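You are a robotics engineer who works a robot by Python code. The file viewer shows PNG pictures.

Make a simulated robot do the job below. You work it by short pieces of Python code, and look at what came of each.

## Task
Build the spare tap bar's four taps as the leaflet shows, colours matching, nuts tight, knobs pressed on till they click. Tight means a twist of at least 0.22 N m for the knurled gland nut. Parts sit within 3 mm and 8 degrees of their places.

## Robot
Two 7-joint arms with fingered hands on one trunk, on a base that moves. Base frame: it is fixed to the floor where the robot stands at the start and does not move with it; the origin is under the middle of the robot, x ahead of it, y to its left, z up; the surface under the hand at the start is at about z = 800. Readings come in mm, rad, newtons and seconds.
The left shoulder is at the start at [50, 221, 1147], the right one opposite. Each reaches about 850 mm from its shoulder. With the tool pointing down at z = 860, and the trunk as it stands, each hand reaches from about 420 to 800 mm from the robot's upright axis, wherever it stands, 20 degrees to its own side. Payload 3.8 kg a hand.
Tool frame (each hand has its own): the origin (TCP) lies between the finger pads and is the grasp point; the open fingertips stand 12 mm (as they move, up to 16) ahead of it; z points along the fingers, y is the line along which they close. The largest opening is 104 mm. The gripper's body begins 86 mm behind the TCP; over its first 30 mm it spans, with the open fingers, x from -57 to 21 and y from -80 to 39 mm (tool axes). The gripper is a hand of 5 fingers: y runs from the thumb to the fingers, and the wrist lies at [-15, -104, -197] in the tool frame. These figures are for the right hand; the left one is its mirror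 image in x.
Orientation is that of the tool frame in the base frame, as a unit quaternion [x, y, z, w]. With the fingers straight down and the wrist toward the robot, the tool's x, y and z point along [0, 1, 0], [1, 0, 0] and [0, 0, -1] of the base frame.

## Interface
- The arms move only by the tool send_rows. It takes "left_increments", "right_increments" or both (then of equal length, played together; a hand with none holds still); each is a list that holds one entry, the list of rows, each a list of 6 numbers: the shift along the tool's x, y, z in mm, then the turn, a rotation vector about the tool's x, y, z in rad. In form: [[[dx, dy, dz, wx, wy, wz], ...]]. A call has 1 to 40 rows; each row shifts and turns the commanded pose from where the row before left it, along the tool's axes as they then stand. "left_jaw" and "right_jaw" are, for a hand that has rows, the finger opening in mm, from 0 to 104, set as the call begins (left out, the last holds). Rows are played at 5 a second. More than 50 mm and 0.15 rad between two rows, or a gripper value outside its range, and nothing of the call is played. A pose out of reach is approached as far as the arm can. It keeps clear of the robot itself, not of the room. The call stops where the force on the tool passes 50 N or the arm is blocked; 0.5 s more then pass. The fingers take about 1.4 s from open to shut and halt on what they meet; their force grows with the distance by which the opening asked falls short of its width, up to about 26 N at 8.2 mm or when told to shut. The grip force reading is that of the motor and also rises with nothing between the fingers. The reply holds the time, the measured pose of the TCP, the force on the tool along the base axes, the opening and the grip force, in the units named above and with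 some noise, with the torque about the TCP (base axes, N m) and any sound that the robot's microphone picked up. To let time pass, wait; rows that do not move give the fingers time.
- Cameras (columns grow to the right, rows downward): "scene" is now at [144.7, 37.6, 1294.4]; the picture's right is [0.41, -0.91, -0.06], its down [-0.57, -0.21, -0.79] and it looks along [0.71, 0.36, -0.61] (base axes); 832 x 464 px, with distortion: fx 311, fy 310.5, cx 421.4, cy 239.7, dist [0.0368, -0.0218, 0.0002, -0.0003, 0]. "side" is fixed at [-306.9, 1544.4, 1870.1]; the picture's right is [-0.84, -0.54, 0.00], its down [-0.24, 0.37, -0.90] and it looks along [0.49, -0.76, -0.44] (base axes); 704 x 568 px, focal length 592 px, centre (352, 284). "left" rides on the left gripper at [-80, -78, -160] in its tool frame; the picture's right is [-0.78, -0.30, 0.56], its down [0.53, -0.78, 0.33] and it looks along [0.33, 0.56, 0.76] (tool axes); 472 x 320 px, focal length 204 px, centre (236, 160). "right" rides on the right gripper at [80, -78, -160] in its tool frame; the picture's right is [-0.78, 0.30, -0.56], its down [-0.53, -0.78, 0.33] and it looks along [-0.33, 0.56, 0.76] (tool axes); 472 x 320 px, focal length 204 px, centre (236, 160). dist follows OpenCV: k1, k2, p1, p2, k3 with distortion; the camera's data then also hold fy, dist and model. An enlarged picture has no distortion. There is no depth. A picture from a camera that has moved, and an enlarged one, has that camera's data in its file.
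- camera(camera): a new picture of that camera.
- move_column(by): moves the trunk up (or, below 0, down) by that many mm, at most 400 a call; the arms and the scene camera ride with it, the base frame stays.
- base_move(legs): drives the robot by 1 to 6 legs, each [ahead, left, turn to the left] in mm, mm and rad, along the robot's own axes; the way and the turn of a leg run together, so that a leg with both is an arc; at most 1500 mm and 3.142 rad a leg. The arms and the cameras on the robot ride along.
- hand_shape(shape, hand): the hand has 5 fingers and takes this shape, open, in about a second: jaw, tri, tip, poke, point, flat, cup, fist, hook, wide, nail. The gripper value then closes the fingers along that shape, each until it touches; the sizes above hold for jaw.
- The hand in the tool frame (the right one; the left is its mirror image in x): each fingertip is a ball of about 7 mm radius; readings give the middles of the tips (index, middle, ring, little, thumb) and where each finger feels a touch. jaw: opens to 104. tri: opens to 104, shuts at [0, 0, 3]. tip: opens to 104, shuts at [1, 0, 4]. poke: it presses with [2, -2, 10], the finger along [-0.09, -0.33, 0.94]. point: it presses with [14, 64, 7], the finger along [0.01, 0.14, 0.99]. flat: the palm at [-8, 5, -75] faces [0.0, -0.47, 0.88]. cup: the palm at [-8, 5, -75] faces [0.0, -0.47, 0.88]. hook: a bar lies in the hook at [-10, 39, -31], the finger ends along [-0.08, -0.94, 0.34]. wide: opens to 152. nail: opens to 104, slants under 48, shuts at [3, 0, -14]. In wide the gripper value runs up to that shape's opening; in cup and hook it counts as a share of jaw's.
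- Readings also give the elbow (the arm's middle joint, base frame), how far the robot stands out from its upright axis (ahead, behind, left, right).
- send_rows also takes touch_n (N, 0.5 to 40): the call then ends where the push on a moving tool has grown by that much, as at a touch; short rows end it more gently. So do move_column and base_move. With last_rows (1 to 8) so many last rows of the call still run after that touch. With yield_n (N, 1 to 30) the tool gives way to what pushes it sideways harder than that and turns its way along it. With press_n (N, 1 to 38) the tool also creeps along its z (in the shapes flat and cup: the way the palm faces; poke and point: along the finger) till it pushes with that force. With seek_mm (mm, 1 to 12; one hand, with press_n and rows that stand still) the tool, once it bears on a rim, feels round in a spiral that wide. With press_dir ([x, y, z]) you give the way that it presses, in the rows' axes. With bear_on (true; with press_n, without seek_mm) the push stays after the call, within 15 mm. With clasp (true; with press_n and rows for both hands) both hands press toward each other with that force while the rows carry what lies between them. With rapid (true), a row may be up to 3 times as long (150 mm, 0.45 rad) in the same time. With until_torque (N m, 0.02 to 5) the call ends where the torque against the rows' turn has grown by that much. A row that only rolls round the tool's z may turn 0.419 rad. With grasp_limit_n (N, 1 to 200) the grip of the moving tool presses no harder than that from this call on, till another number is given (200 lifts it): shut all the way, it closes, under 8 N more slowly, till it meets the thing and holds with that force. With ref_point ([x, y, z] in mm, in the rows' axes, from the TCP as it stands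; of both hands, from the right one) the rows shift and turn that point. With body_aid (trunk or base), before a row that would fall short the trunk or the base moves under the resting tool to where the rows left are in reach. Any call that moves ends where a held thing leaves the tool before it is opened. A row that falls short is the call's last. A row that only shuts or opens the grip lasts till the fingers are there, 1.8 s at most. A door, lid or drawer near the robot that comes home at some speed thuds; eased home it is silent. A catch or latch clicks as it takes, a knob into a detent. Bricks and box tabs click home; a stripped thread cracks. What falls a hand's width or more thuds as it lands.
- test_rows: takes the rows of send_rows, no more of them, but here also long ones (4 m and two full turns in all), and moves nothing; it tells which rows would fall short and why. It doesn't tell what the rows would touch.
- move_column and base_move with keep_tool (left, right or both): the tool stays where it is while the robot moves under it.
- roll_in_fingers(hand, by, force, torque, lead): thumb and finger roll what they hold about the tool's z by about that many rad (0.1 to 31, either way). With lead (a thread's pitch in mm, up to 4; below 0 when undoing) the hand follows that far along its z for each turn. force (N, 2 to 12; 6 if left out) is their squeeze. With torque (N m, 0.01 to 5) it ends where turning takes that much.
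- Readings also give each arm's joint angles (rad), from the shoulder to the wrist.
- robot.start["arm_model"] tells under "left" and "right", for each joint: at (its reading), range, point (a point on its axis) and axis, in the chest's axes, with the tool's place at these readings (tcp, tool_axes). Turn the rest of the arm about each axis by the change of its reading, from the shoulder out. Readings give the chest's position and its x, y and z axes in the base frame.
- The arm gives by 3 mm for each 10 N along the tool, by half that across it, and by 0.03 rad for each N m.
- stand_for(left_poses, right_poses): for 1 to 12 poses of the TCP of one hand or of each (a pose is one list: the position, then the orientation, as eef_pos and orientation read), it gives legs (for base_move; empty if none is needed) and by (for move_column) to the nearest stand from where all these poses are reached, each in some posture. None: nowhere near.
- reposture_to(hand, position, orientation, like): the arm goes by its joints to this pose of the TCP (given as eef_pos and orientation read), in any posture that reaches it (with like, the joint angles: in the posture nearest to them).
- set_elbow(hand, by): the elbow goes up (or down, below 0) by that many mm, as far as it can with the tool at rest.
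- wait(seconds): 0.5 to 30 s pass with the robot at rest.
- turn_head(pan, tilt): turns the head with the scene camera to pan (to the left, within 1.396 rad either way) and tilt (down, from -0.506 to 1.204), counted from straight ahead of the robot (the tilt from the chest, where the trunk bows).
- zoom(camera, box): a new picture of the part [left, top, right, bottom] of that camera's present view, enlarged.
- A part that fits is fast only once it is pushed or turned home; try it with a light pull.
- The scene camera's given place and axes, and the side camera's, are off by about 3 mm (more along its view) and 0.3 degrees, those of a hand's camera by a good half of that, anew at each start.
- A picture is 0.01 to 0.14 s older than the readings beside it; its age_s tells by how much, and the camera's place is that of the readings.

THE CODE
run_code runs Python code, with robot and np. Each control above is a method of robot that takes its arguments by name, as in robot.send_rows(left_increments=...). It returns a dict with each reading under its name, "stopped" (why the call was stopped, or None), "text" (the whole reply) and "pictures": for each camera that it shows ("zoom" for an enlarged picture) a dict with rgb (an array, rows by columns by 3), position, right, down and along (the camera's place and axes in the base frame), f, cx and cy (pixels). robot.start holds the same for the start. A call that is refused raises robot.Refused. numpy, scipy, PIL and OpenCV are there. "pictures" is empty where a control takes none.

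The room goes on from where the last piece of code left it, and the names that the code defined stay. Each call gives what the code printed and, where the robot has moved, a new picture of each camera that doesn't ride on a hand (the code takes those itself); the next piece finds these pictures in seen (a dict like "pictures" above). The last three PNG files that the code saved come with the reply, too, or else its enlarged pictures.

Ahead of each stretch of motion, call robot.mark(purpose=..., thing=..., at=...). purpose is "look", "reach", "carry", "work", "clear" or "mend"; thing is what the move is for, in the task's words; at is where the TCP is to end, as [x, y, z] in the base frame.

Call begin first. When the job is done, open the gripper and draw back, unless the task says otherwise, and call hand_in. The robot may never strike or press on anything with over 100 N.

Request:
begin()

```text
The code runs in /workdir/runs/start0.
time_s: 0.0
left_eef_pos: [450.8, 189.1, 1033.1]
left_orientation: [0.707, 0.707, 0.0, 0.0]
left_force: [-0.1, 0.0, -0.1]
left_ft_torque: [-0.01, -0.01, 0.02]
left_grip_width: 103.5
left_grasp_force: 0.1
left_shape: jaw
left_fingertips: [[-5.6, 57.8, 3.1], [11.4, 58.9, 4.1], [27.9, 60.3, -0.1], [43.7, 57.9, -19.3], [0.1, -58.9, 1.6]]
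left_joint angles: [1.04, 0.927, -0.553, 2.306, 0.953, -1.82, 0.92]
left_elbow: [211.9, 448.3, 1053.1]
right_eef_pos: [537.4, -235.7, 980.4]
right_orientation: [0.707, 0.707, 0.001, -0.001]
right_force: [0.5, 0.2, -1.0]
right_ft_torque: [0.0, -0.02, 0.02]
right_grip_width: 103.5
right_grasp_force: 0.1
right_shape: jaw
right_fingertips: [[6.1, 57.8, 2.8], [-11.1, 59.5, 4.0], [-28.4, 59.4, 0.4], [-42.1, 57.3, -19.1], [0.7, -58.9, 2.5]]
right_joint angles: [1.192, 1.056, -0.876, 2.004, -2.175, 1.431, -2.344]
right_elbow: [202.6, -463.6, 1082.0]
trunk travel left (down, up): [-225.0, 231.0]
robot x, y, heading: [-0.2, -3.5, -0.001]
stands out: [614.0, 316.0, 522.0, 542.0]
chest position: [12.0, 0.1, 1152.4]
chest axes: [[0.99, 0.0, -0.1411], [0.0, 1.0, 0.0], [0.1411, 0.0, 0.99]]
head pan, tilt: [0.429, 0.524]
at 0 s; pictures: scene, side
```

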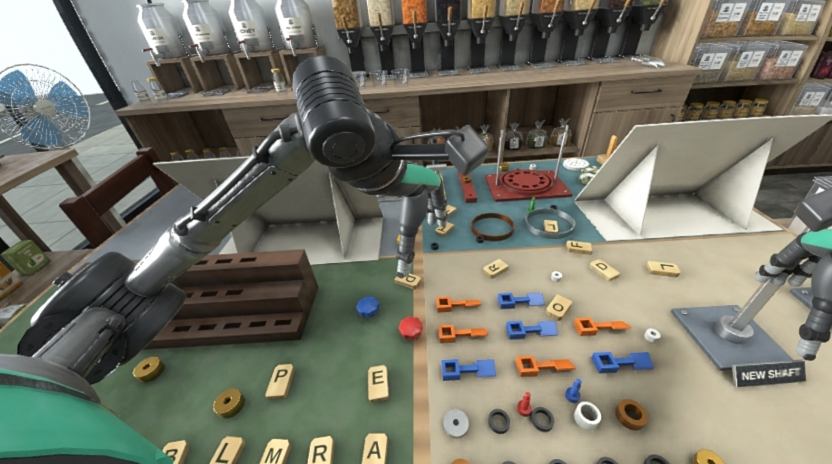

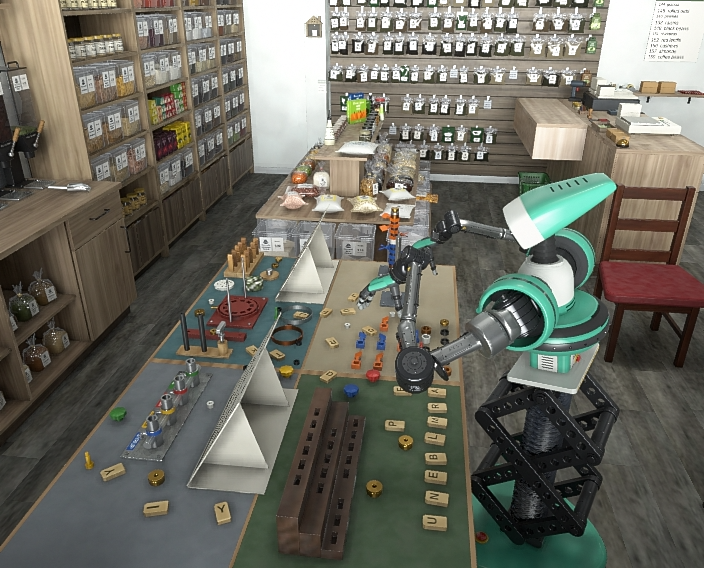

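```python
from PIL import Image
import cv2
def save(p,name):
    Image.fromarray(p['rgb']).save(name)
print(robot.start.keys())
for k,v in robot.start['pictures'].items():
    print(k,{a:b for a,b in v.items() if a!='rgb'})
z=robot.zoom(camera='side',box=[60,330,290,540]); save(z['pictures']['zoom'],'z1.png')
z=robot.zoom(camera='side',box=[150,220,480,440]); save(z['pictures']['zoom'],'z2.png')
z=robot.zoom(camera='side',box=[240,350,480,568]); save(z['pictures']['zoom'],'z3.png')
print(z['text']); print({a:b for a,b in z['pictures']['zoom'].items() if a!='rgb'}, z['pictures']['zoom']['rgb'].shape)
```

```text
dict_keys(['stopped', 'text', 'time_s', 'left_eef_pos', 'left_orientation', 'left_force', 'left_ft_torque', 'left_grip_width', 'left_grasp_force', 'left_shape', 'left_fingertips', 'left_joint angles', 'left_elbow', 'right_eef_pos', 'right_orientation', 'right_force', 'right_ft_torque', 'right_grip_width', 'right_grasp_force', 'right_shape', 'right_fingertips', 'right_joint angles', 'right_elbow', 'trunk travel left (down, up)', 'robot x, y, heading', 'stands out', 'chest position', 'chest axes', 'head pan, tilt', 'pictures', 'arm_model'])
scene {'position': array([ 144.7,   37.6, 1294.4]), 'right': array([ 0.4119, -0.9093, -0.0587]), 'down': array([-0.5723, -0.208 , -0.7933]), 'along': array([ 0.7091,  0.3603, -0.6061]), 'f': 311.0, 'cx': 421.4, 'cy': 239.7, 'fy': 310.5, 'dist': array([ 0.0368, -0.0218,  0.0002, -0.0003,  0.    ]), 'model': 'radial', 'age_s': 0.089}
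right {'position': array([ 460.5, -154.8, 1141.5]), 'right': array([ 0.2974, -0.7768,  0.5551]), 'down': array([-0.7767, -0.535 , -0.3325]), 'along': array([ 0.5553, -0.3323, -0.7624]), 'f': 204.3, 'cx': 236.0, 'cy': 160.0, 'age_s': 0.118}
left {'position': array([ 373.8,  108.2, 1192.8]), 'right': array([-0.2962, -0.7756, -0.5574]), 'down': array([-0.777 ,  0.5351, -0.3317]), 'along': array([ 0.5555,  0.3348, -0.7611]), 'f': 204.3, 'cx': 236.0, 'cy': 160.0, 'age_s': 0.103}
side {'position': array([-306.9, 1544.4, 1870.1]), 'right': array([-0.8418, -0.5398,  0.    ]), 'down': array([-0.2357,  0.3675, -0.8997]), 'along': array([ 0.4856, -0.7573, -0.4366]), 'f': 591.8, 'cx': 352.0, 'cy': 284.0, 'age_s': 0.105}
2.61 times; it has an f, cx and cy of its own
{'position': array([-306.9, 1544.4, 1870.1]), 'right': array([-0.8418, -0.5398,  0.    ]), 'down': array([-0.2357,  0.3675, -0.8997]), 'along': array([ 0.4856, -0.7573, -0.4366]), 'f': 1541.8, 'cx': 331.2, 'cy': -172.0, 'age_s': 0.105} (568, 704, 3)
at 0 s; pictures: z1.png, z2.png, z3.png
```

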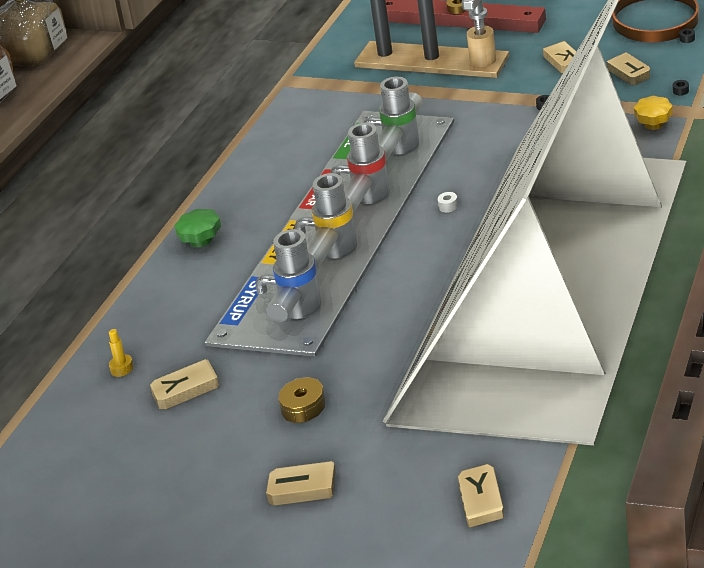

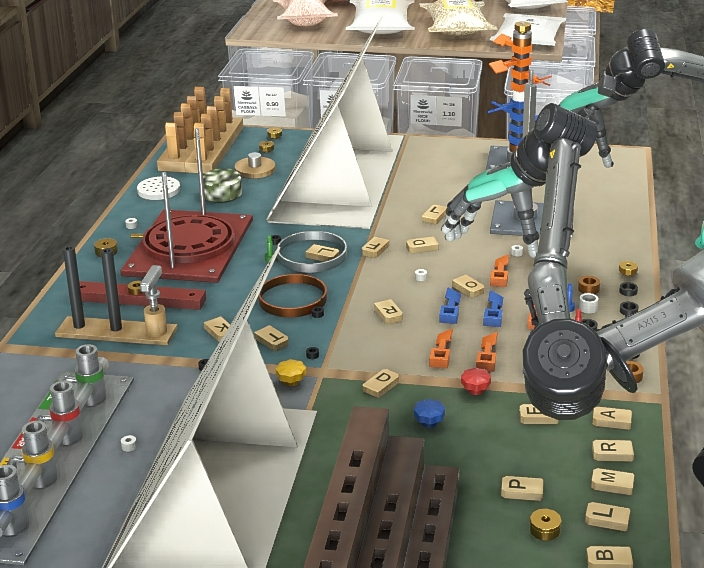

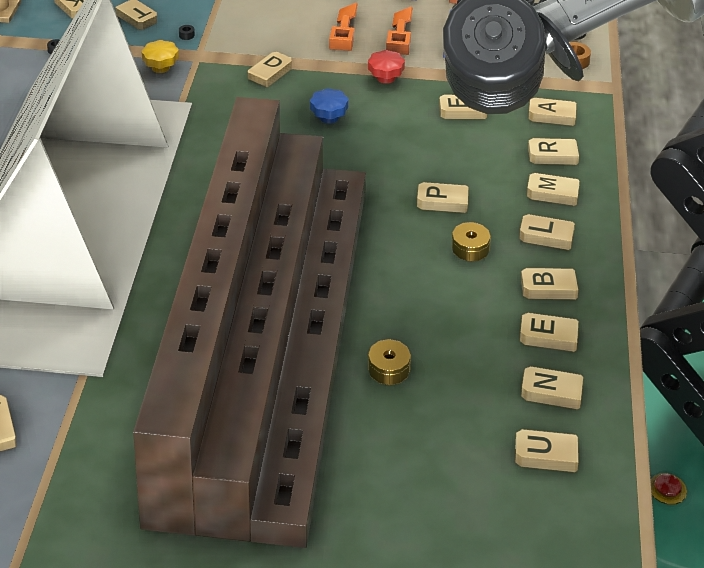

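```python
from scipy.spatial.transform import Rotation as R
def ray(p,u,v):
    if 'dist' in p and p.get('dist') is not None:
        K=np.array([[p['f'],0,p['cx']],[0,p.get('fy',p['f']),p['cy']],[0,0,1]])
        x,y=cv2.undistortPoints(np.array([[[u,v]]],float),K,np.array(p['dist'],float))[0,0]
    else:
        x=(u-p['cx'])/p['f']; y=(v-p['cy'])/p.get('fy',p['f'])
    d=p['along']+x*p['right']+y*p['down']
    return np.array(p['position'],float), d/np.linalg.norm(d)
def onz(p,u,v,z=800):
    o,d=ray(p,u,v); t=(z-o[2])/d[2]; return o+t*d
def proj(p,X):
    X=np.array(X,float)-p['position']
    x=X@p['right']/(X@p['along']); y=X@p['down']/(X@p['along'])
    if 'dist' in p and p.get('dist') is not None:
        k1,k2,p1,p2,k3=p['dist']; r2=x*x+y*y; c=1+k1*r2+k2*r2*r2+k3*r2**3
        x,y=x*c+2*p1*x*y+p2*(r2+2*x*x), y*c+p1*(r2+2*y*y)+2*p2*x*y
    return np.array([p['cx']+p['f']*x,p['cy']+p.get('fy',p['f'])*y])
def tri(*obs):
    A=np.zeros((3,3)); b=np.zeros(3); rs=[]
    for p,u,v in obs:
        o,d=ray(p,u,v); M=np.eye(3)-np.outer(d,d); A+=M; b+=M@o; rs.append((o,M))
    X=np.linalg.solve(A,b)
    return X,[float(np.linalg.norm(M@(X-o))) for o,M in rs]
P={}
def zoom(cam,box,name):
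    z=robot.zoom(camera=cam,box=[int(b) for b in box])['pictures']['zoom']; P[name]=z; save(z,name+'.png'); return z
def cam(c,name):
    z=robot.camera(camera=c)['pictures'][c]; P[name]=z; save(z,name+'.png'); return z
np.set_printoptions(precision=1,suppress=True)
P['side0']=robot.start['pictures']['side']; P['scene0']=robot.start['pictures']['scene']
s=P['side0']
for n,(u,v) in dict(tapblue=(153,432),tapgreen=(191,373),tl=(155,355),nearcorner=(455,266),nc2=(476,567),far=(0,545),far2=(222,262),gknob=(119,413),ystem=(89,465),nut=(156,479)).items():
    print(n,onz(s,u,v,800))
zoom('scene',[416,232,832,464],'a1'); zoom('scene',[400,110,700,290],'a2'); zoom('scene',[90,230,480,464],'a3')
```

```text
tapblue [841.  761.8 800. ]
tapgreen [963.9 505.6 800. ]
tl [1142.5  496.   800. ]
nearcorner [ 598.5 -710.7  800. ]
nc2 [-64.3 686.8 800. ]
far [ 826.1 1192.4  800. ]
far2 [1496.1 -187.2  800. ]
gknob [988.  758.5 800. ]
ystem [877.2 935.5 800. ]
nut [695.6 876.7 800. ]
at 0 s; pictures: a1.png, a2.png, a3.png
```

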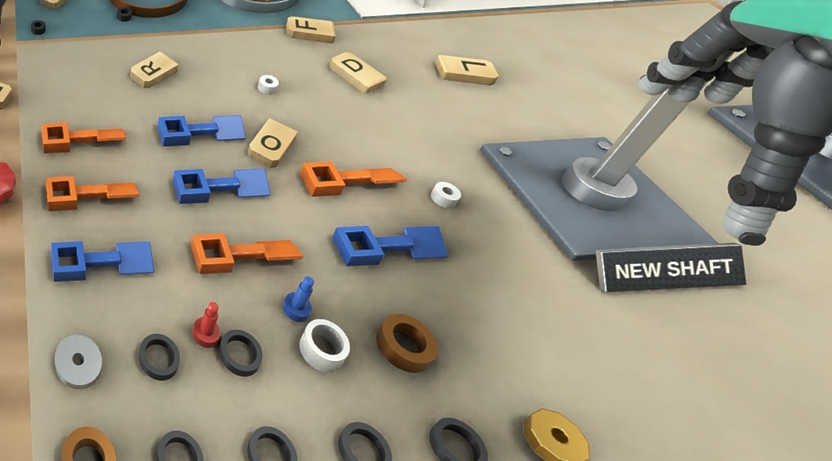

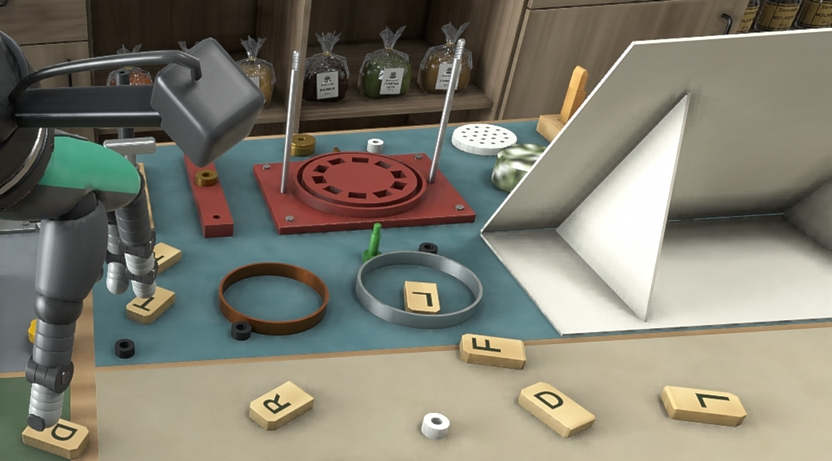

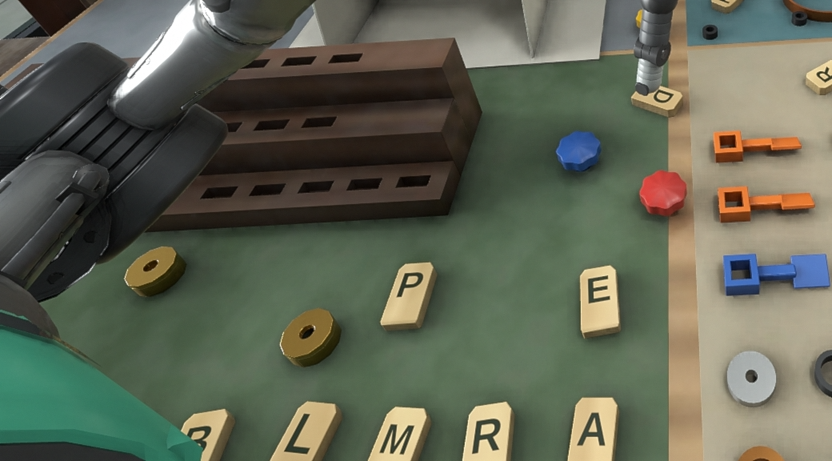

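```python
s=P['side0']
# hi-res mosaic of side camera
def mosaic(camname,box,scale=4):
    l,t,r,b=box
    base=robot.camera(camera=camname)['pictures'][camname]
    H,W=base['rgb'].shape[:2]
    tw,th=W//scale,H//scale
    tiles=[]
    for y in range(t,b,th-4):
        for x in range(l,r,tw-4):
            x0=min(x,W-tw); y0=min(y,H-th)
            tiles.append(robot.zoom(camera=camname,box=[x0,y0,x0+tw,y0+th])['pictures']['zoom'])
    return tiles
th0=np.radians(25.0)
def ortho(tiles,o,eu,ev,nu,nv,res):
    # image x along eu, y along ev
    U,V=np.meshgrid(np.arange(nu)*res,np.arange(nv)*res)
    X=np.array(o)[None,None]+U[...,None]*np.array(eu)+V[...,None]*np.array(ev)
    out=np.zeros((nv,nu,3),np.uint8)
    for p in tiles:
        D=X-p['position']; a=D@p['along']
        x=(p['cx']+p['f']*(D@p['right'])/a).astype(np.float32); y=(p['cy']+p.get('fy',p['f'])*(D@p['down'])/a).astype(np.float32)
        H,W=p['rgb'].shape[:2]
        m=(a>0)&(x>=0)&(y>=0)&(x<W-1)&(y<H-1)
        im=cv2.remap(p['rgb'],x,y,cv2.INTER_LINEAR); out[m]=im[m]
    return out
T=mosaic('side',[0,200,520,568],4)
print(len(T))
eu=np.array([np.cos(th0),np.sin(th0),0]); ev=np.array([-np.sin(th0),np.cos(th0),0])
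o=1400*eu+900*ev+[0,0,800]
im=ortho(T,o,-ev,-eu,1300,870,1.5)
for vv in range(-1000,901,100):
    x=int((900-vv)/1.5); cv2.line(im,(x,0),(x,8),(255,255,0),1); cv2.putText(im,str(vv),(x-12,20),0,0.35,(255,255,0),1)
for uu in range(100,1401,100):
    y=int((1400-uu)/1.5); cv2.line(im,(0,y),(8,y),(255,255,0),1); cv2.putText(im,str(uu),(10,y+4),0,0.35,(255,255,0),1)
Image.fromarray(im).save('o1.png')
zoom('side',[180,310,297,500],'a1')
zoom('side',[110,345,227,465],'a2')
```

```text
12
at 0 s; pictures: o1.png, a1.png, a2.png
```

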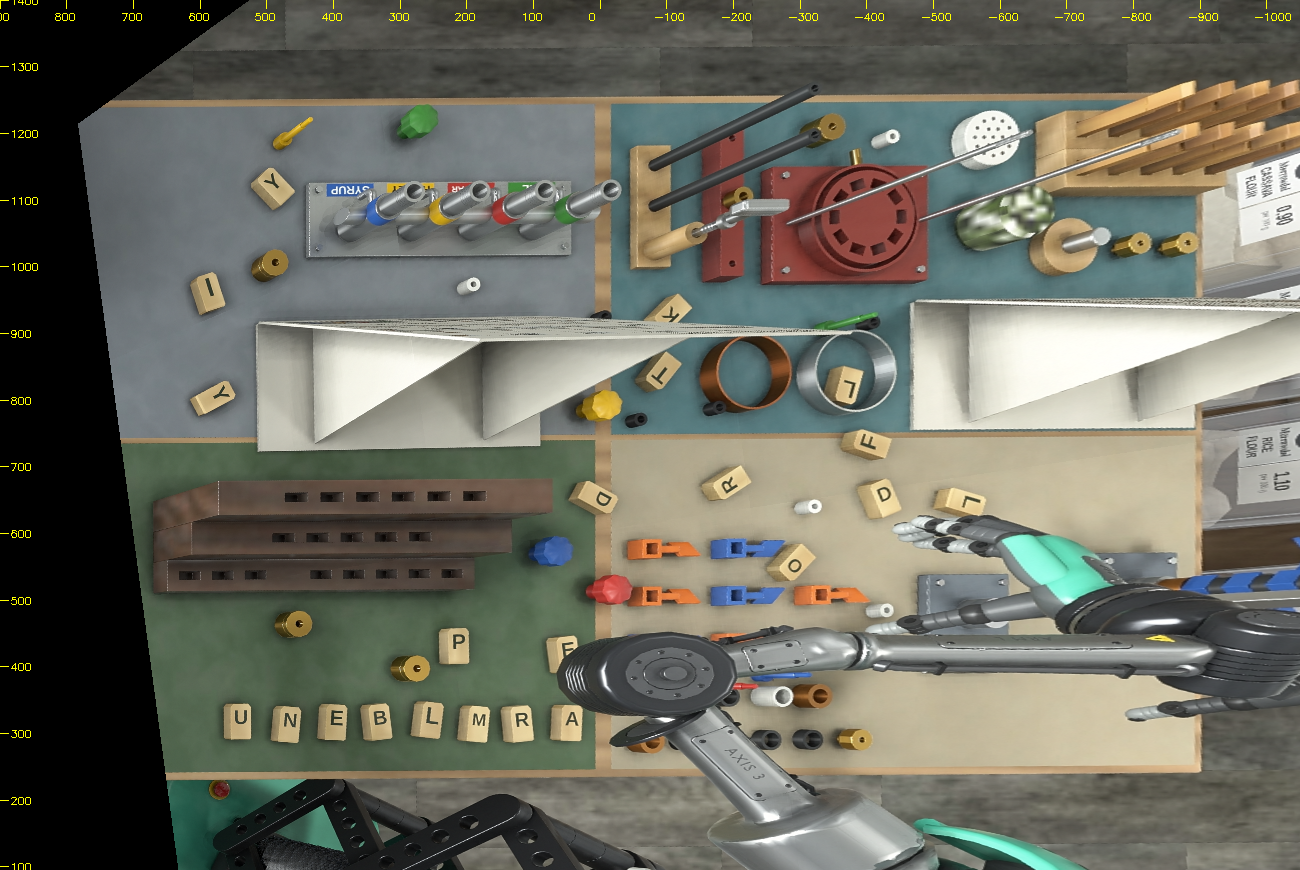

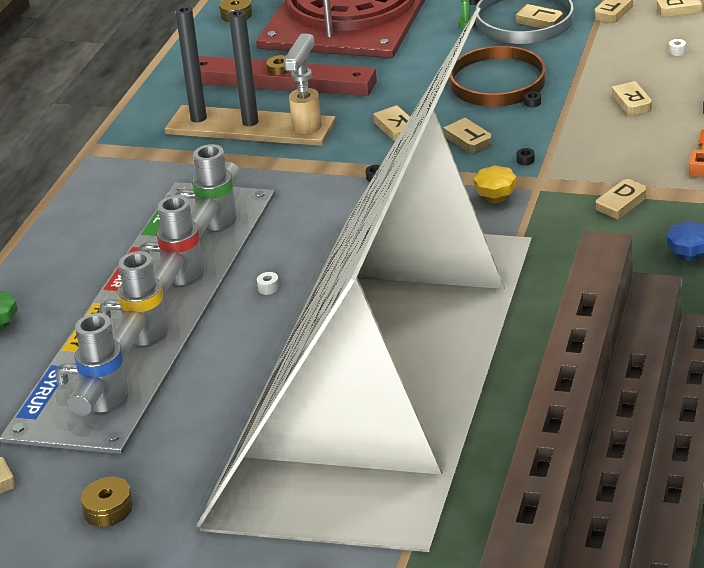

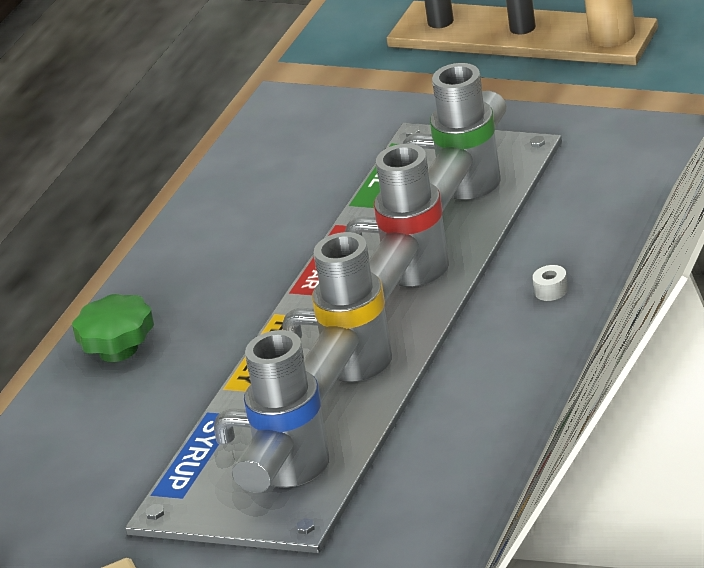

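```python
np.set_printoptions(precision=3,suppress=True)
am=robot.start['arm_model']
import json
print(json.dumps(am,default=lambda o:o.tolist())[:4000])
cam('left','l0'); cam('right','r0')
for n in ['l0','r0']:
    Image.fromarray(P[n]['rgb']).resize((944,640),Image.LANCZOS).save(n+'.png')
zoom('side',[0,0,352,400],'a1')
import inspect
print([m for m in dir(robot) if not m.startswith('_')])
```

```text
{"left": {"at": [1.04091, 0.92625, -0.55344, 2.3061, 0.95365, -1.82038, 0.91926], "range": [[-1.15192, 2.96706], [-0.40143, 2.56563], [-2.56563, 2.56563], [0.03491, 2.51327], [-2.86234, 2.86234], [-2.00713, 2.00713], [-3.00197, 3.00197]], "point": [[39.7, 152.1, 0.2], [39.7, 221.1, 0.2], [85.1, 291.1, -26.4], [214.6, 445.2, -73.0], [266.8, 375.6, -7.3], [320.3, 203.8, 124.5], [359.3, 203.8, 85.6]], "axis": [[0.0, -1.0, 0.0], [0.5051, 0.0, 0.863], [-0.5186, -0.7993, 0.3036], [0.3213, -0.5112, -0.7971], [-0.2398, 0.7704, -0.5907], [-0.5611, -0.6065, -0.5632], [-0.7084, 0.0, 0.7058]], "slides": [false, false, false, false, false, false, false], "tcp": [451.5, 188.8, -56.1], "tool_axes": [[-0.0001, 1.0, -0.0001], [0.99, 0.0001, 0.141], [0.141, -0.0001, -0.99]]}, "right": {"at": [1.19276, 1.05645, -0.87668, 2.00364, -2.17433, 1.43152, -2.34398], "range": [[-1.15192, 2.96706], [-0.40143, 2.56563], [-2.56563, 2.56563], [0.03491, 2.51327], [-2.86234, 2.86234], [-2.00713, 2.00713], [-3.00197, 3.00197]], "point": [[39.7, -152.1, 0.2], [39.7, -221.1, 0.2], [79.8, -297.4, -15.7], [198.6, -464.1, -42.5], [283.1, -408.5, -1.9], [414.0, -250.4, 85.5], [453.0, -250.5, 46.7]], "axis": [[0.0, -1.0, 0.0], [-0.3688, 0.0, -0.9295], [0.4573, -0.8706, -0.1815], [-0.2342, -0.3148, 0.9198], [0.5869, 0.7085, 0.3919], [-0.5051, 0.6987, -0.5066], [0.7081, 0.0, -0.7061]], "slides": [false, false, false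, false, false, false, false], "tcp": [545.2, -235.4, -95.1], "tool_axes": [[0.0003, 1.0, 0.0003], [0.9901, -0.0003, 0.1406], [0.1406, 0.0002, -0.9901]]}}
['Refused', 'start']
at 0 s; pictures: l0.png, r0.png, a1.png
```

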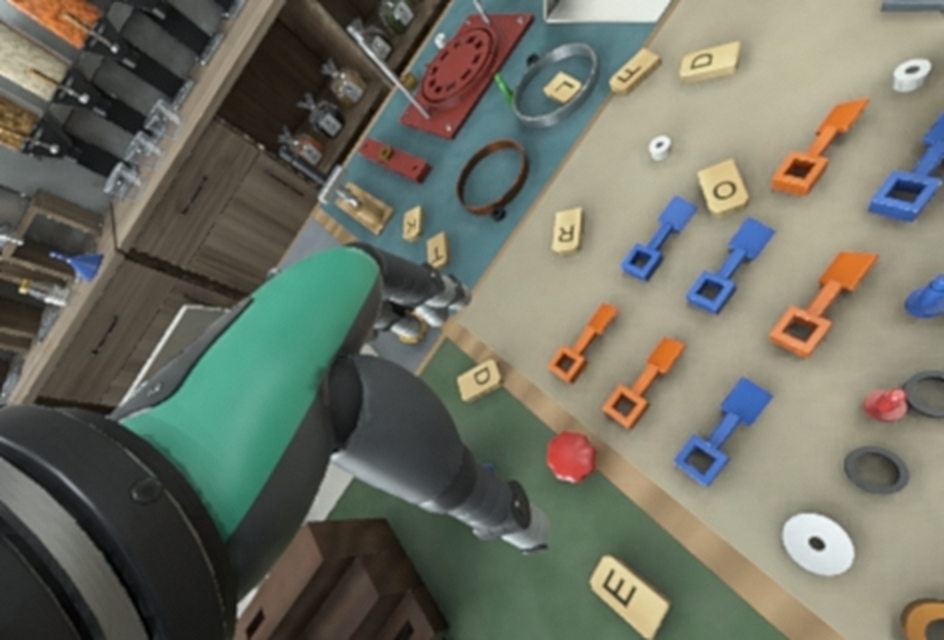

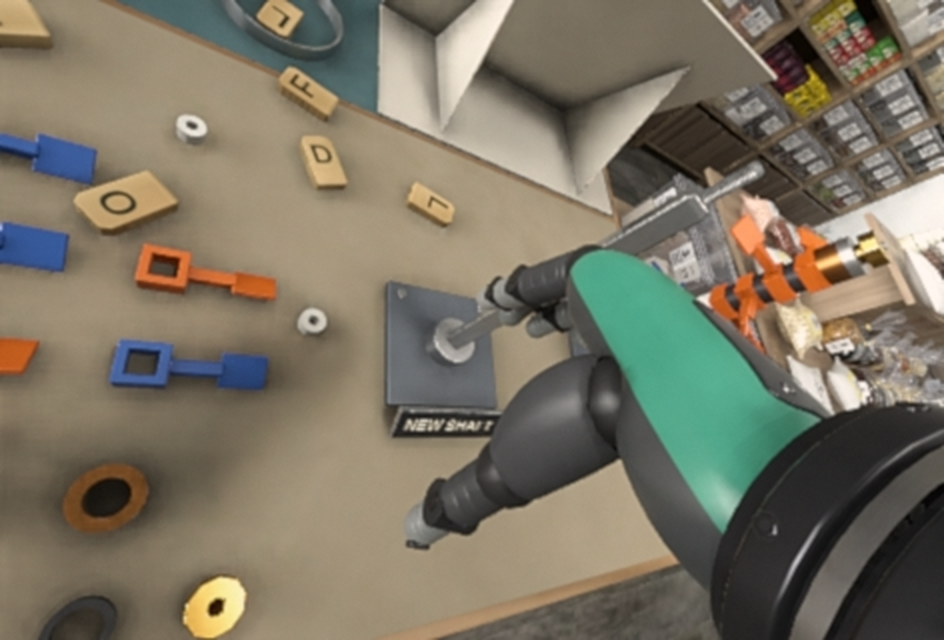

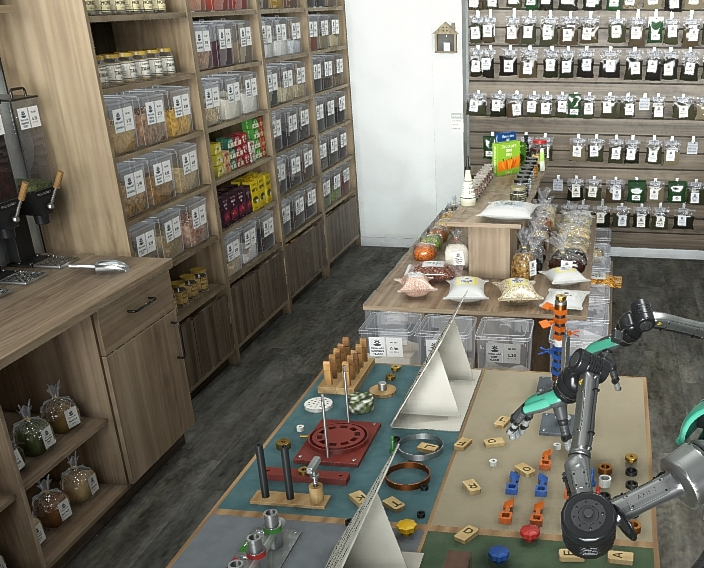

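```python
zoom('scene',[490,365,628,442],'a1')
zoom('scene',[130,345,268,422],'a2')
zoom('scene',[325,275,463,352],'a3')
```

```text
at 0 s; pictures: a1.png, a2.png, a3.png
```

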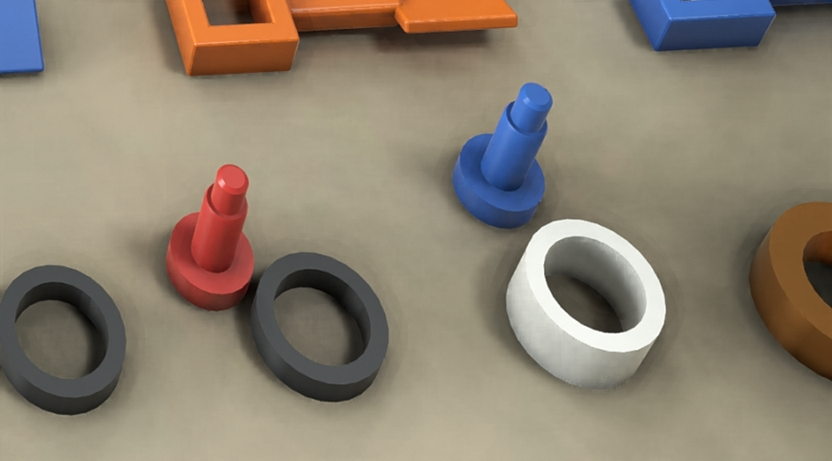

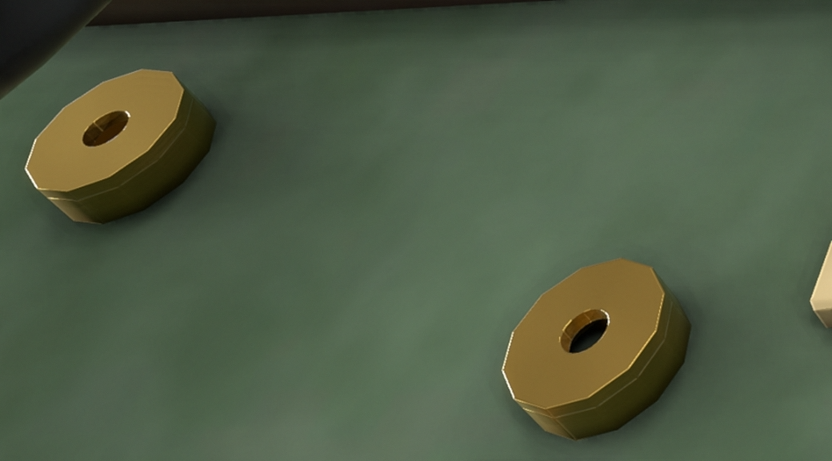

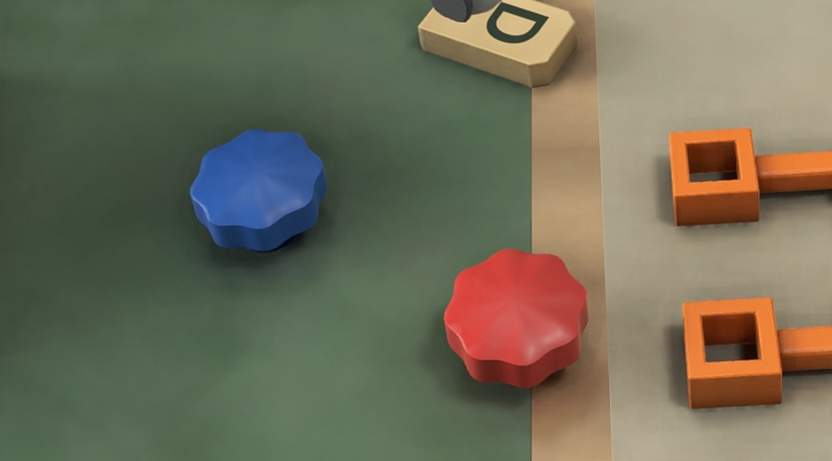

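```python
zoom('side',[70,400,187,495],'b1')
zoom('side',[160,270,277,365],'b2')
zoom('side',[240,310,357,405],'b3')
```

```text
at 0 s; pictures: b1.png, b2.png, b3.png
```

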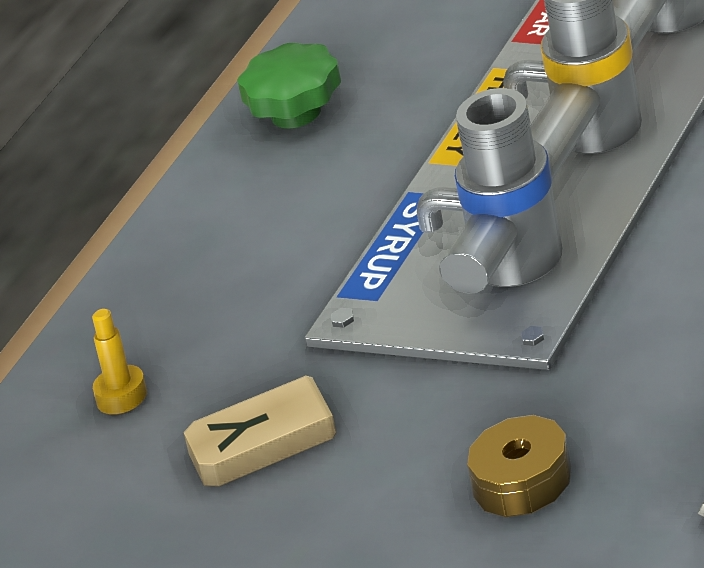

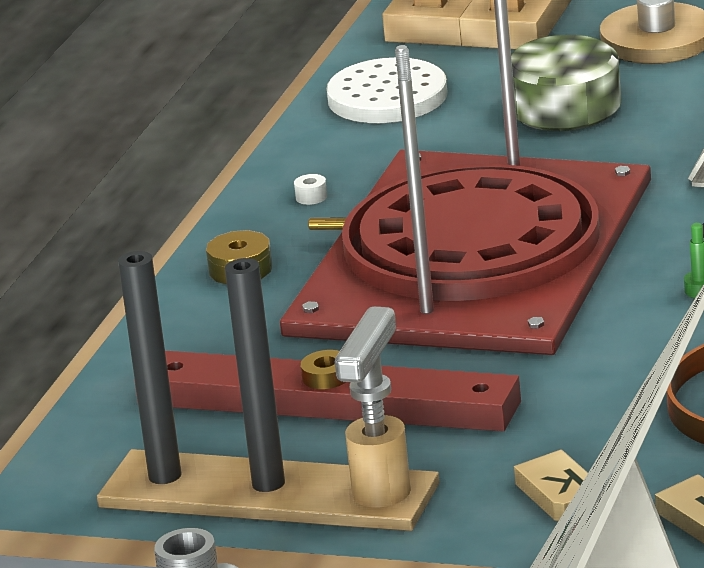

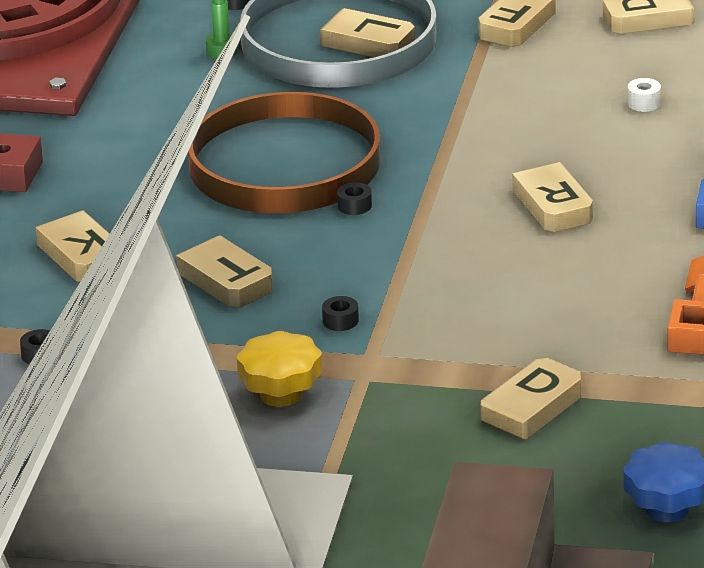

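```python
np.set_printoptions(precision=1,suppress=True)
TH=np.radians(25.0)
EU=np.array([np.cos(TH),np.sin(TH),0]); EV=np.array([-np.sin(TH),np.cos(TH),0]); EZ=np.array([0,0,1.])
def W(u,v,z=800): return u*EU+v*EV+z*EZ
def UV(X): X=np.array(X,float); return np.array([X@EU,X@EV,X[2]])
SZ={'scene':(832,464),'side':(704,568),'left':(472,320),'right':(472,320)}
def zat(c,X,k=6,base=None):
    if base is None: base=robot.camera(camera=c)['pictures'][c]
    u,v=proj(base,X); Wd,H=SZ[c]; w,h=int(round(Wd/k)),int(round(H/k))
    l=int(np.clip(round(u-w/2),0,Wd-w)); t=int(np.clip(round(v-h/2),0,H-h))
    return robot.zoom(camera=c,box=[l,t,l+w,t+h])['pictures']['zoom']
def crop(p,X,half_mm=30,out=400):
    # virtual camera looking straight at X, upright
    X=np.array(X,float); o=np.array(p['position'],float); a=X-o; d=np.linalg.norm(a); a/=d
    up=EZ if abs(a[2])<0.97 else -np.array(p['down'])
    r=np.cross(a,up); r/=np.linalg.norm(r); dn=np.cross(a,r)
    f=out/2/(half_mm/d); c=(out-1)/2
    xs,ys=np.meshgrid((np.arange(out)-c)/f,(np.arange(out)-c)/f)
    D=a+xs[...,None]*r+ys[...,None]*dn
    al=D@p['along']
    x=(p['cx']+PIXOFF+p['f']*(D@p['right'])/al).astype(np.float32); y=(p['cy']+PIXOFF+p.get('fy',p['f'])*(D@p['down'])/al).astype(np.float32)
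    return dict(rgb=cv2.remap(p['rgb'],x,y,cv2.INTER_CUBIC),position=o,right=r,down=dn,along=a,f=f,cx=c,cy=c)
PIXOFF=-0.5
def grid(im,step=50):
    im=im.copy(); H,Wd=im.shape[:2]
    for x in range(0,Wd,step):
        cv2.line(im,(x,0),(x,6),(255,0,255),1); cv2.line(im,(x,H-7),(x,H-1),(255,0,255),1)
    for y in range(0,H,step):
        cv2.line(im,(0,y),(6,y),(255,0,255),1); cv2.line(im,(Wd-7,y),(Wd-1,y),(255,0,255),1)
    return im
def sheet(ims,name,cols=4):
    h,w=ims[0].shape[:2]; rows=(len(ims)+cols-1)//cols
    S=np.zeros((rows*h,min(cols,len(ims))*w,3),np.uint8)
    for i,im in enumerate(ims): S[(i//cols)*h:(i//cols+1)*h,(i%cols)*w:(i%cols+1)*w]=im
    Image.fromarray(S).save(name+'.png')
def circ(im,p,C,r,col=(255,0,255),axis=EZ,n=48,dots=True):
    a=np.array(axis,float); e1=np.cross(a,[1,0,0]); e1/=np.linalg.norm(e1); e2=np.cross(a,e1)
    for t in np.linspace(0,2*np.pi,n,endpoint=False):
        q=proj(p,np.array(C)+r*(np.cos(t)*e1+np.sin(t)*e2))
        if np.all(np.abs(q)<5000): cv2.circle(im,(int(round(q[0]*16)),int(round(q[1]*16))),12,col,-1,cv2.LINE_AA,4)
    return im
V={}
items=[('wE',W(640,-305,810),['scene','side','left','right']),('wF',W(485,-412,810),['scene','side','left','right']),
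       ('rk',W(513,-3,820),['scene','side','left']),('nD',W(397,290,815),['scene']) ]
ims=[]
for n,X,cs in items:
    for c in cs:
        V[n,c]=crop(zat(c,X),X,30,300); ims.append(grid(V[n,c]['rgb']))
sheet(ims,'s1',4)
```

```text
at 0 s; pictures: s1.png
```

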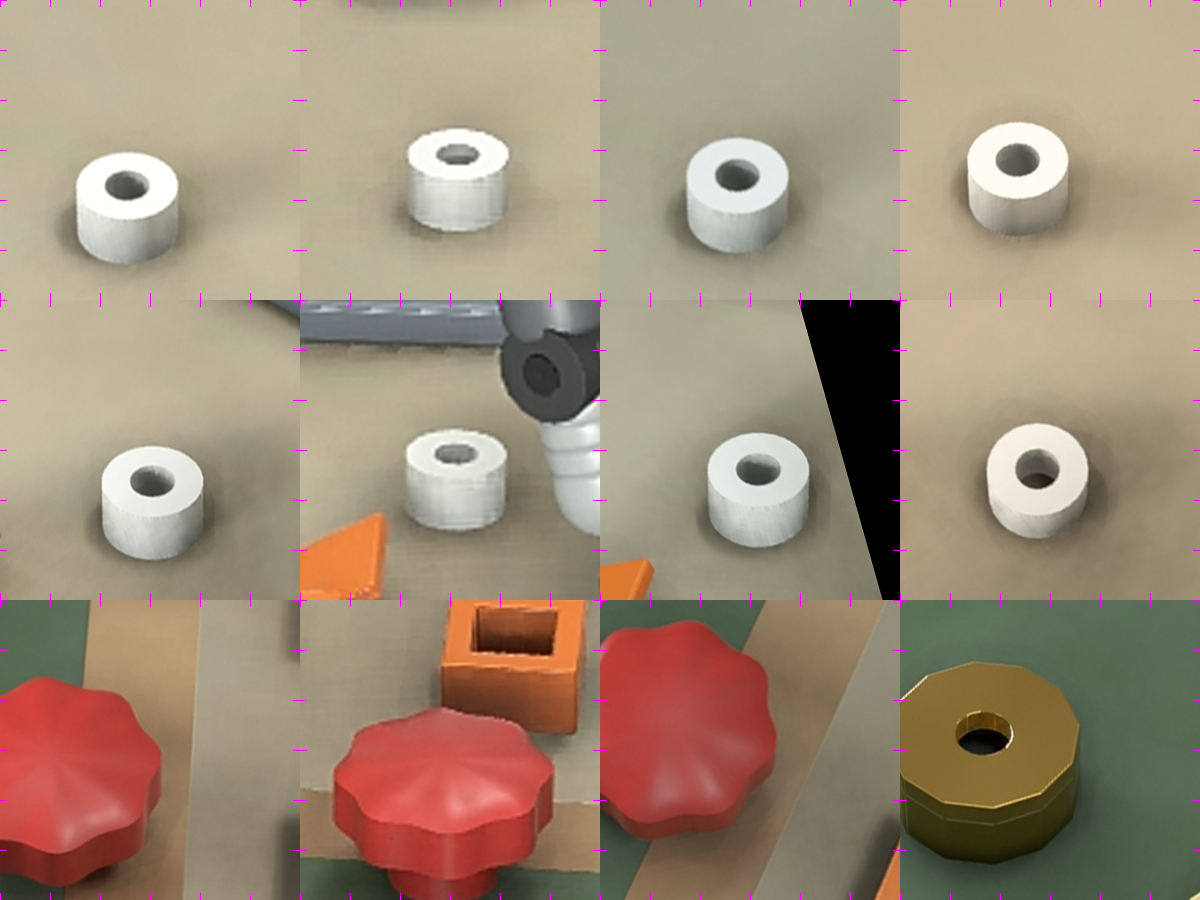

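```python
obsE=[(V['wE','scene'],127,185),(V['wE','side'],158,154),(V['wE','left'],137,175),(V['wE','right'],117.5,159)]
obsF=[(V['wF','scene'],152,181),(V['wF','side'],156,154),(V['wF','left'],158,169),(V['wF','right'],137,169)]
for o in (obsE,obsF):
    X,e=tri(*o); print(UV(X),e)
    X,e=tri(*o[2:]); print(' hands',UV(X),e)
    for p,u,v in o: print('   z812',UV(onz(p,u,v,812)), 'elev',np.degrees(np.arcsin(-p['along'][2])))
z=P['a1']
zs=zoom('scene',[490,365,628,442],'a1')
print(UV(onz(zs,210,262,807)),UV(onz(zs,499,175,807)))
ims=[]
items=[('rs',W(368,-178,825),['scene','left']),('bs',W(378,-243,825),['scene','left']),('ys',W(1188,478,825),['side']),('gs',W(912,-335,825),['side','scene','left'])]
for n,X,cs in items:
    for c in cs:
        V[n,c]=crop(zat(c,X),X,30,300); ims.append(grid(V[n,c]['rgb']))
sheet(ims,'s1',4)
```

```text
[ 636.4 -298.4  810.2] [3.0878986377191975, 2.6118576768525377, 0.24565821582294445, 0.5511492688454996]
 hands [ 637.2 -298.8  809.4] [0.08426072675439959, 0.0842607267545792]
   z812 [ 630.8 -294.7  812. ] elev 40.56223750485477
   z812 [ 637.6 -300.   812. ] elev 29.767040079725387
   z812 [ 635.4 -297.2  812. ] elev 47.23505678150884
   z812 [ 635.1 -299.1  812. ] elev 48.857869863603725
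[ 482.2 -408.   809.2] [2.5855284785094845, 2.1779756675242505, 0.07937678888034413, 0.6497153137033093]
 hands [ 482.3 -407.7  809.8] [0.32376160485275435, 0.323761604852737]
   z812 [ 477.3 -403.9  812. ] elev 43.40000699452291
   z812 [ 483.4 -406.5  812. ] elev 28.59774736106807
   z812 [ 481.4 -405.5  812. ] elev 46.27362416960225
   z812 [ 481.8 -407.3  812. ] elev 65.1133761282087
[ 362.7 -152.6  807. ] [ 381.1 -230.3  807. ]
at 0 s; pictures: a1.png, s1.png
```

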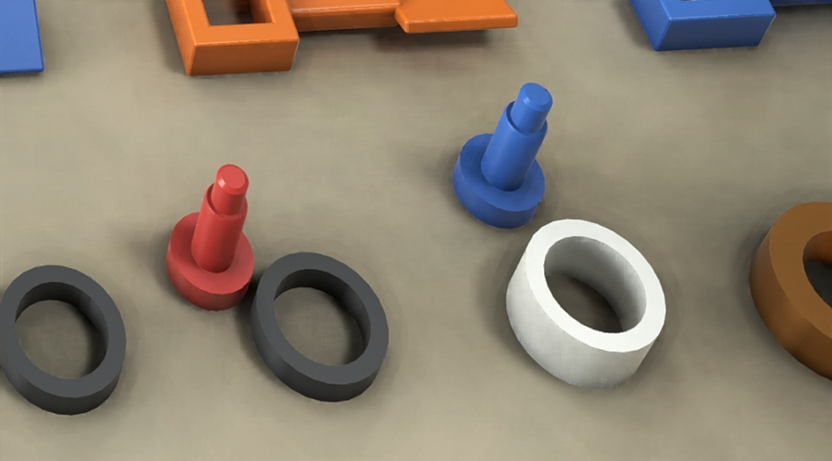

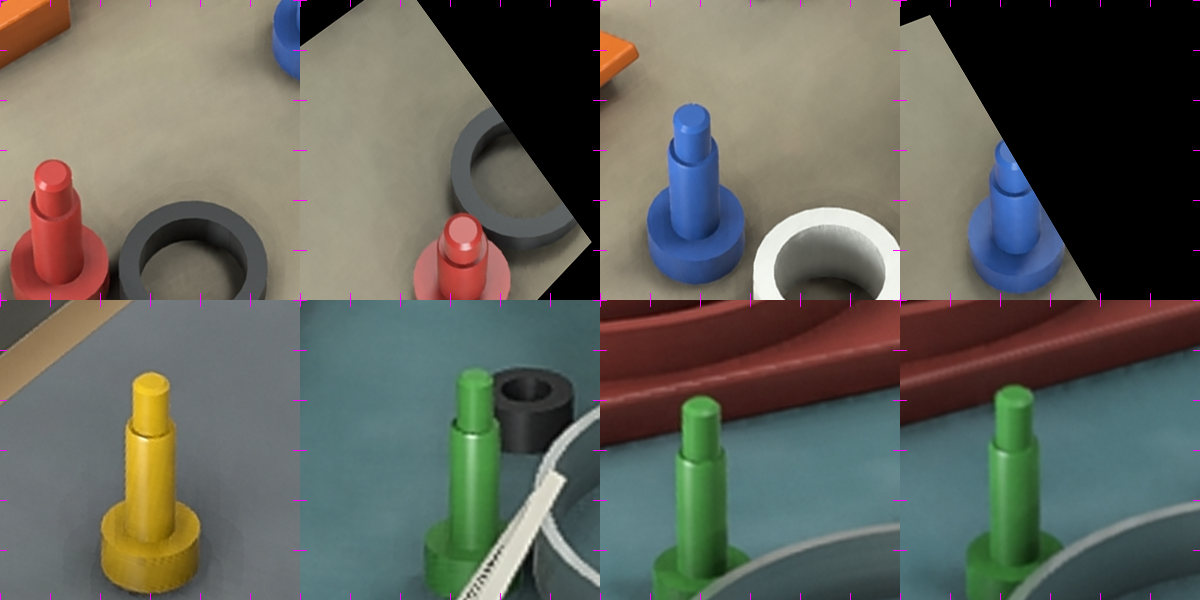

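```python
r=robot.camera(camera='scene'); print([k for k in r.keys()]); print(r['text'])
zoom('side',[340,195,457,330],'b1')
zoom('right',[236,60,472,220],'b2')
zoom('scene',[560,90,832,260],'b3')
print(P['b2']['rgb'].shape)
```

```text
['stopped', 'text', 'taken', 'pictures']
taken
(320, 472, 3)
at 0 s; pictures: b1.png, b2.png, b3.png
```

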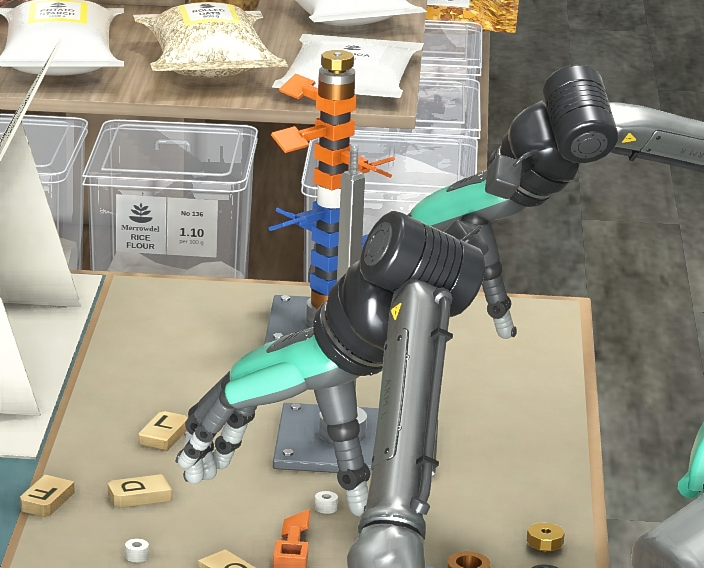

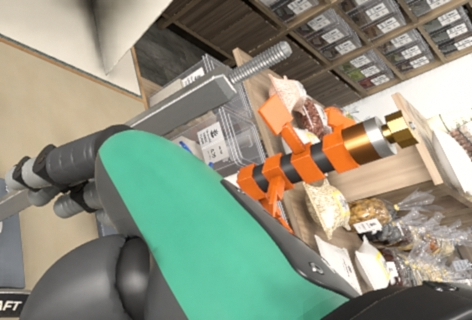

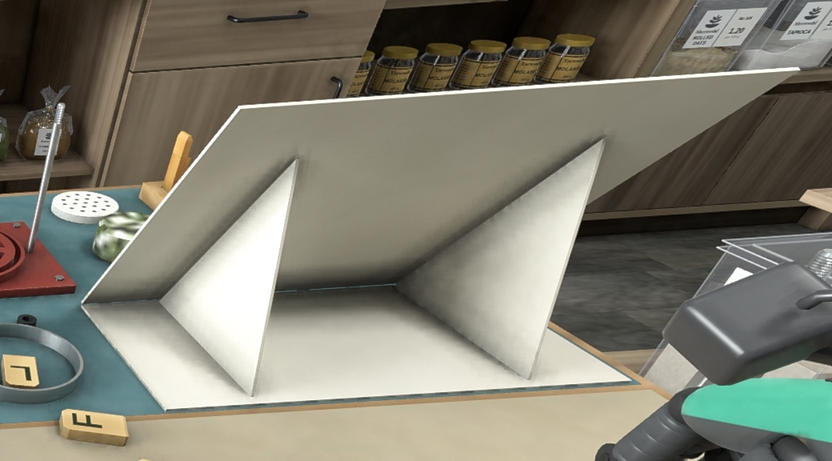

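```python
s=P['side0']; sc=P['scene0']
def T2(n,*o):
    X,e=tri(*o); print(n,UV(X),np.array(e))
T2('newshaft top',(P['b1'],354,147),(P['b2'],288,48))
print('newshaft base',UV(onz(P['r0'],453/2,338/2,815)))
T2('oldshaft top',(P['b1'],337,56),(P['b2'],410,126))
T2('leaflet2 top left',(P['b3'],241,106),(s,225,0)) if 0 else None
T2('leaflet2 top L',(P['b3'],241,106),(s,322,221))
T2('leaflet1 top right',(s,281,312),(sc,380,152)) 
T2('leaflet1 top left',(sc,158,161),(s,248,367))
zoom('side',[160,265,277,365],'a1'); zoom('scene',[440,110,620,210],'a2'); zoom('scene',[130,120,430,290],'a3')
# floor points
for n,(u,v) in dict(counter1=(97,331),counter0=(0,412),shelf=(180,247),bins=(255,262),chair1=(608,372),chair2=(682,372)).items(): print(n,UV(onz(s,u,v,0)))
```

```text
newshaft top [ 476.7 -533.1 1094.7] [0.7 0.7]
newshaft base [ 483.9 -539.9  815. ]
oldshaft top [ 509.  -781.1 1093.3] [0.2 0.2]
leaflet2 top L [ 744.9 -434.4 1115.2] [34. 34.]
leaflet1 top right [ 778.4   66.9 1050.1] [0.5 0.5]
leaflet1 top left [ 736.3  469.6 1102. ] [30. 30.]
counter1 [ 2371.3 -1414.2     0. ]
counter0 [2439.4 -599.7    0. ]
shelf [ 2399.  -2796.5     0. ]
bins [ 1695.  -2579.4     0. ]
chair1 [ -665.9 -1372.1     0. ]
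chair2 [-1072.2 -1426.8     0. ]
at 0 s; pictures: a1.png, a2.png, a3.png
```

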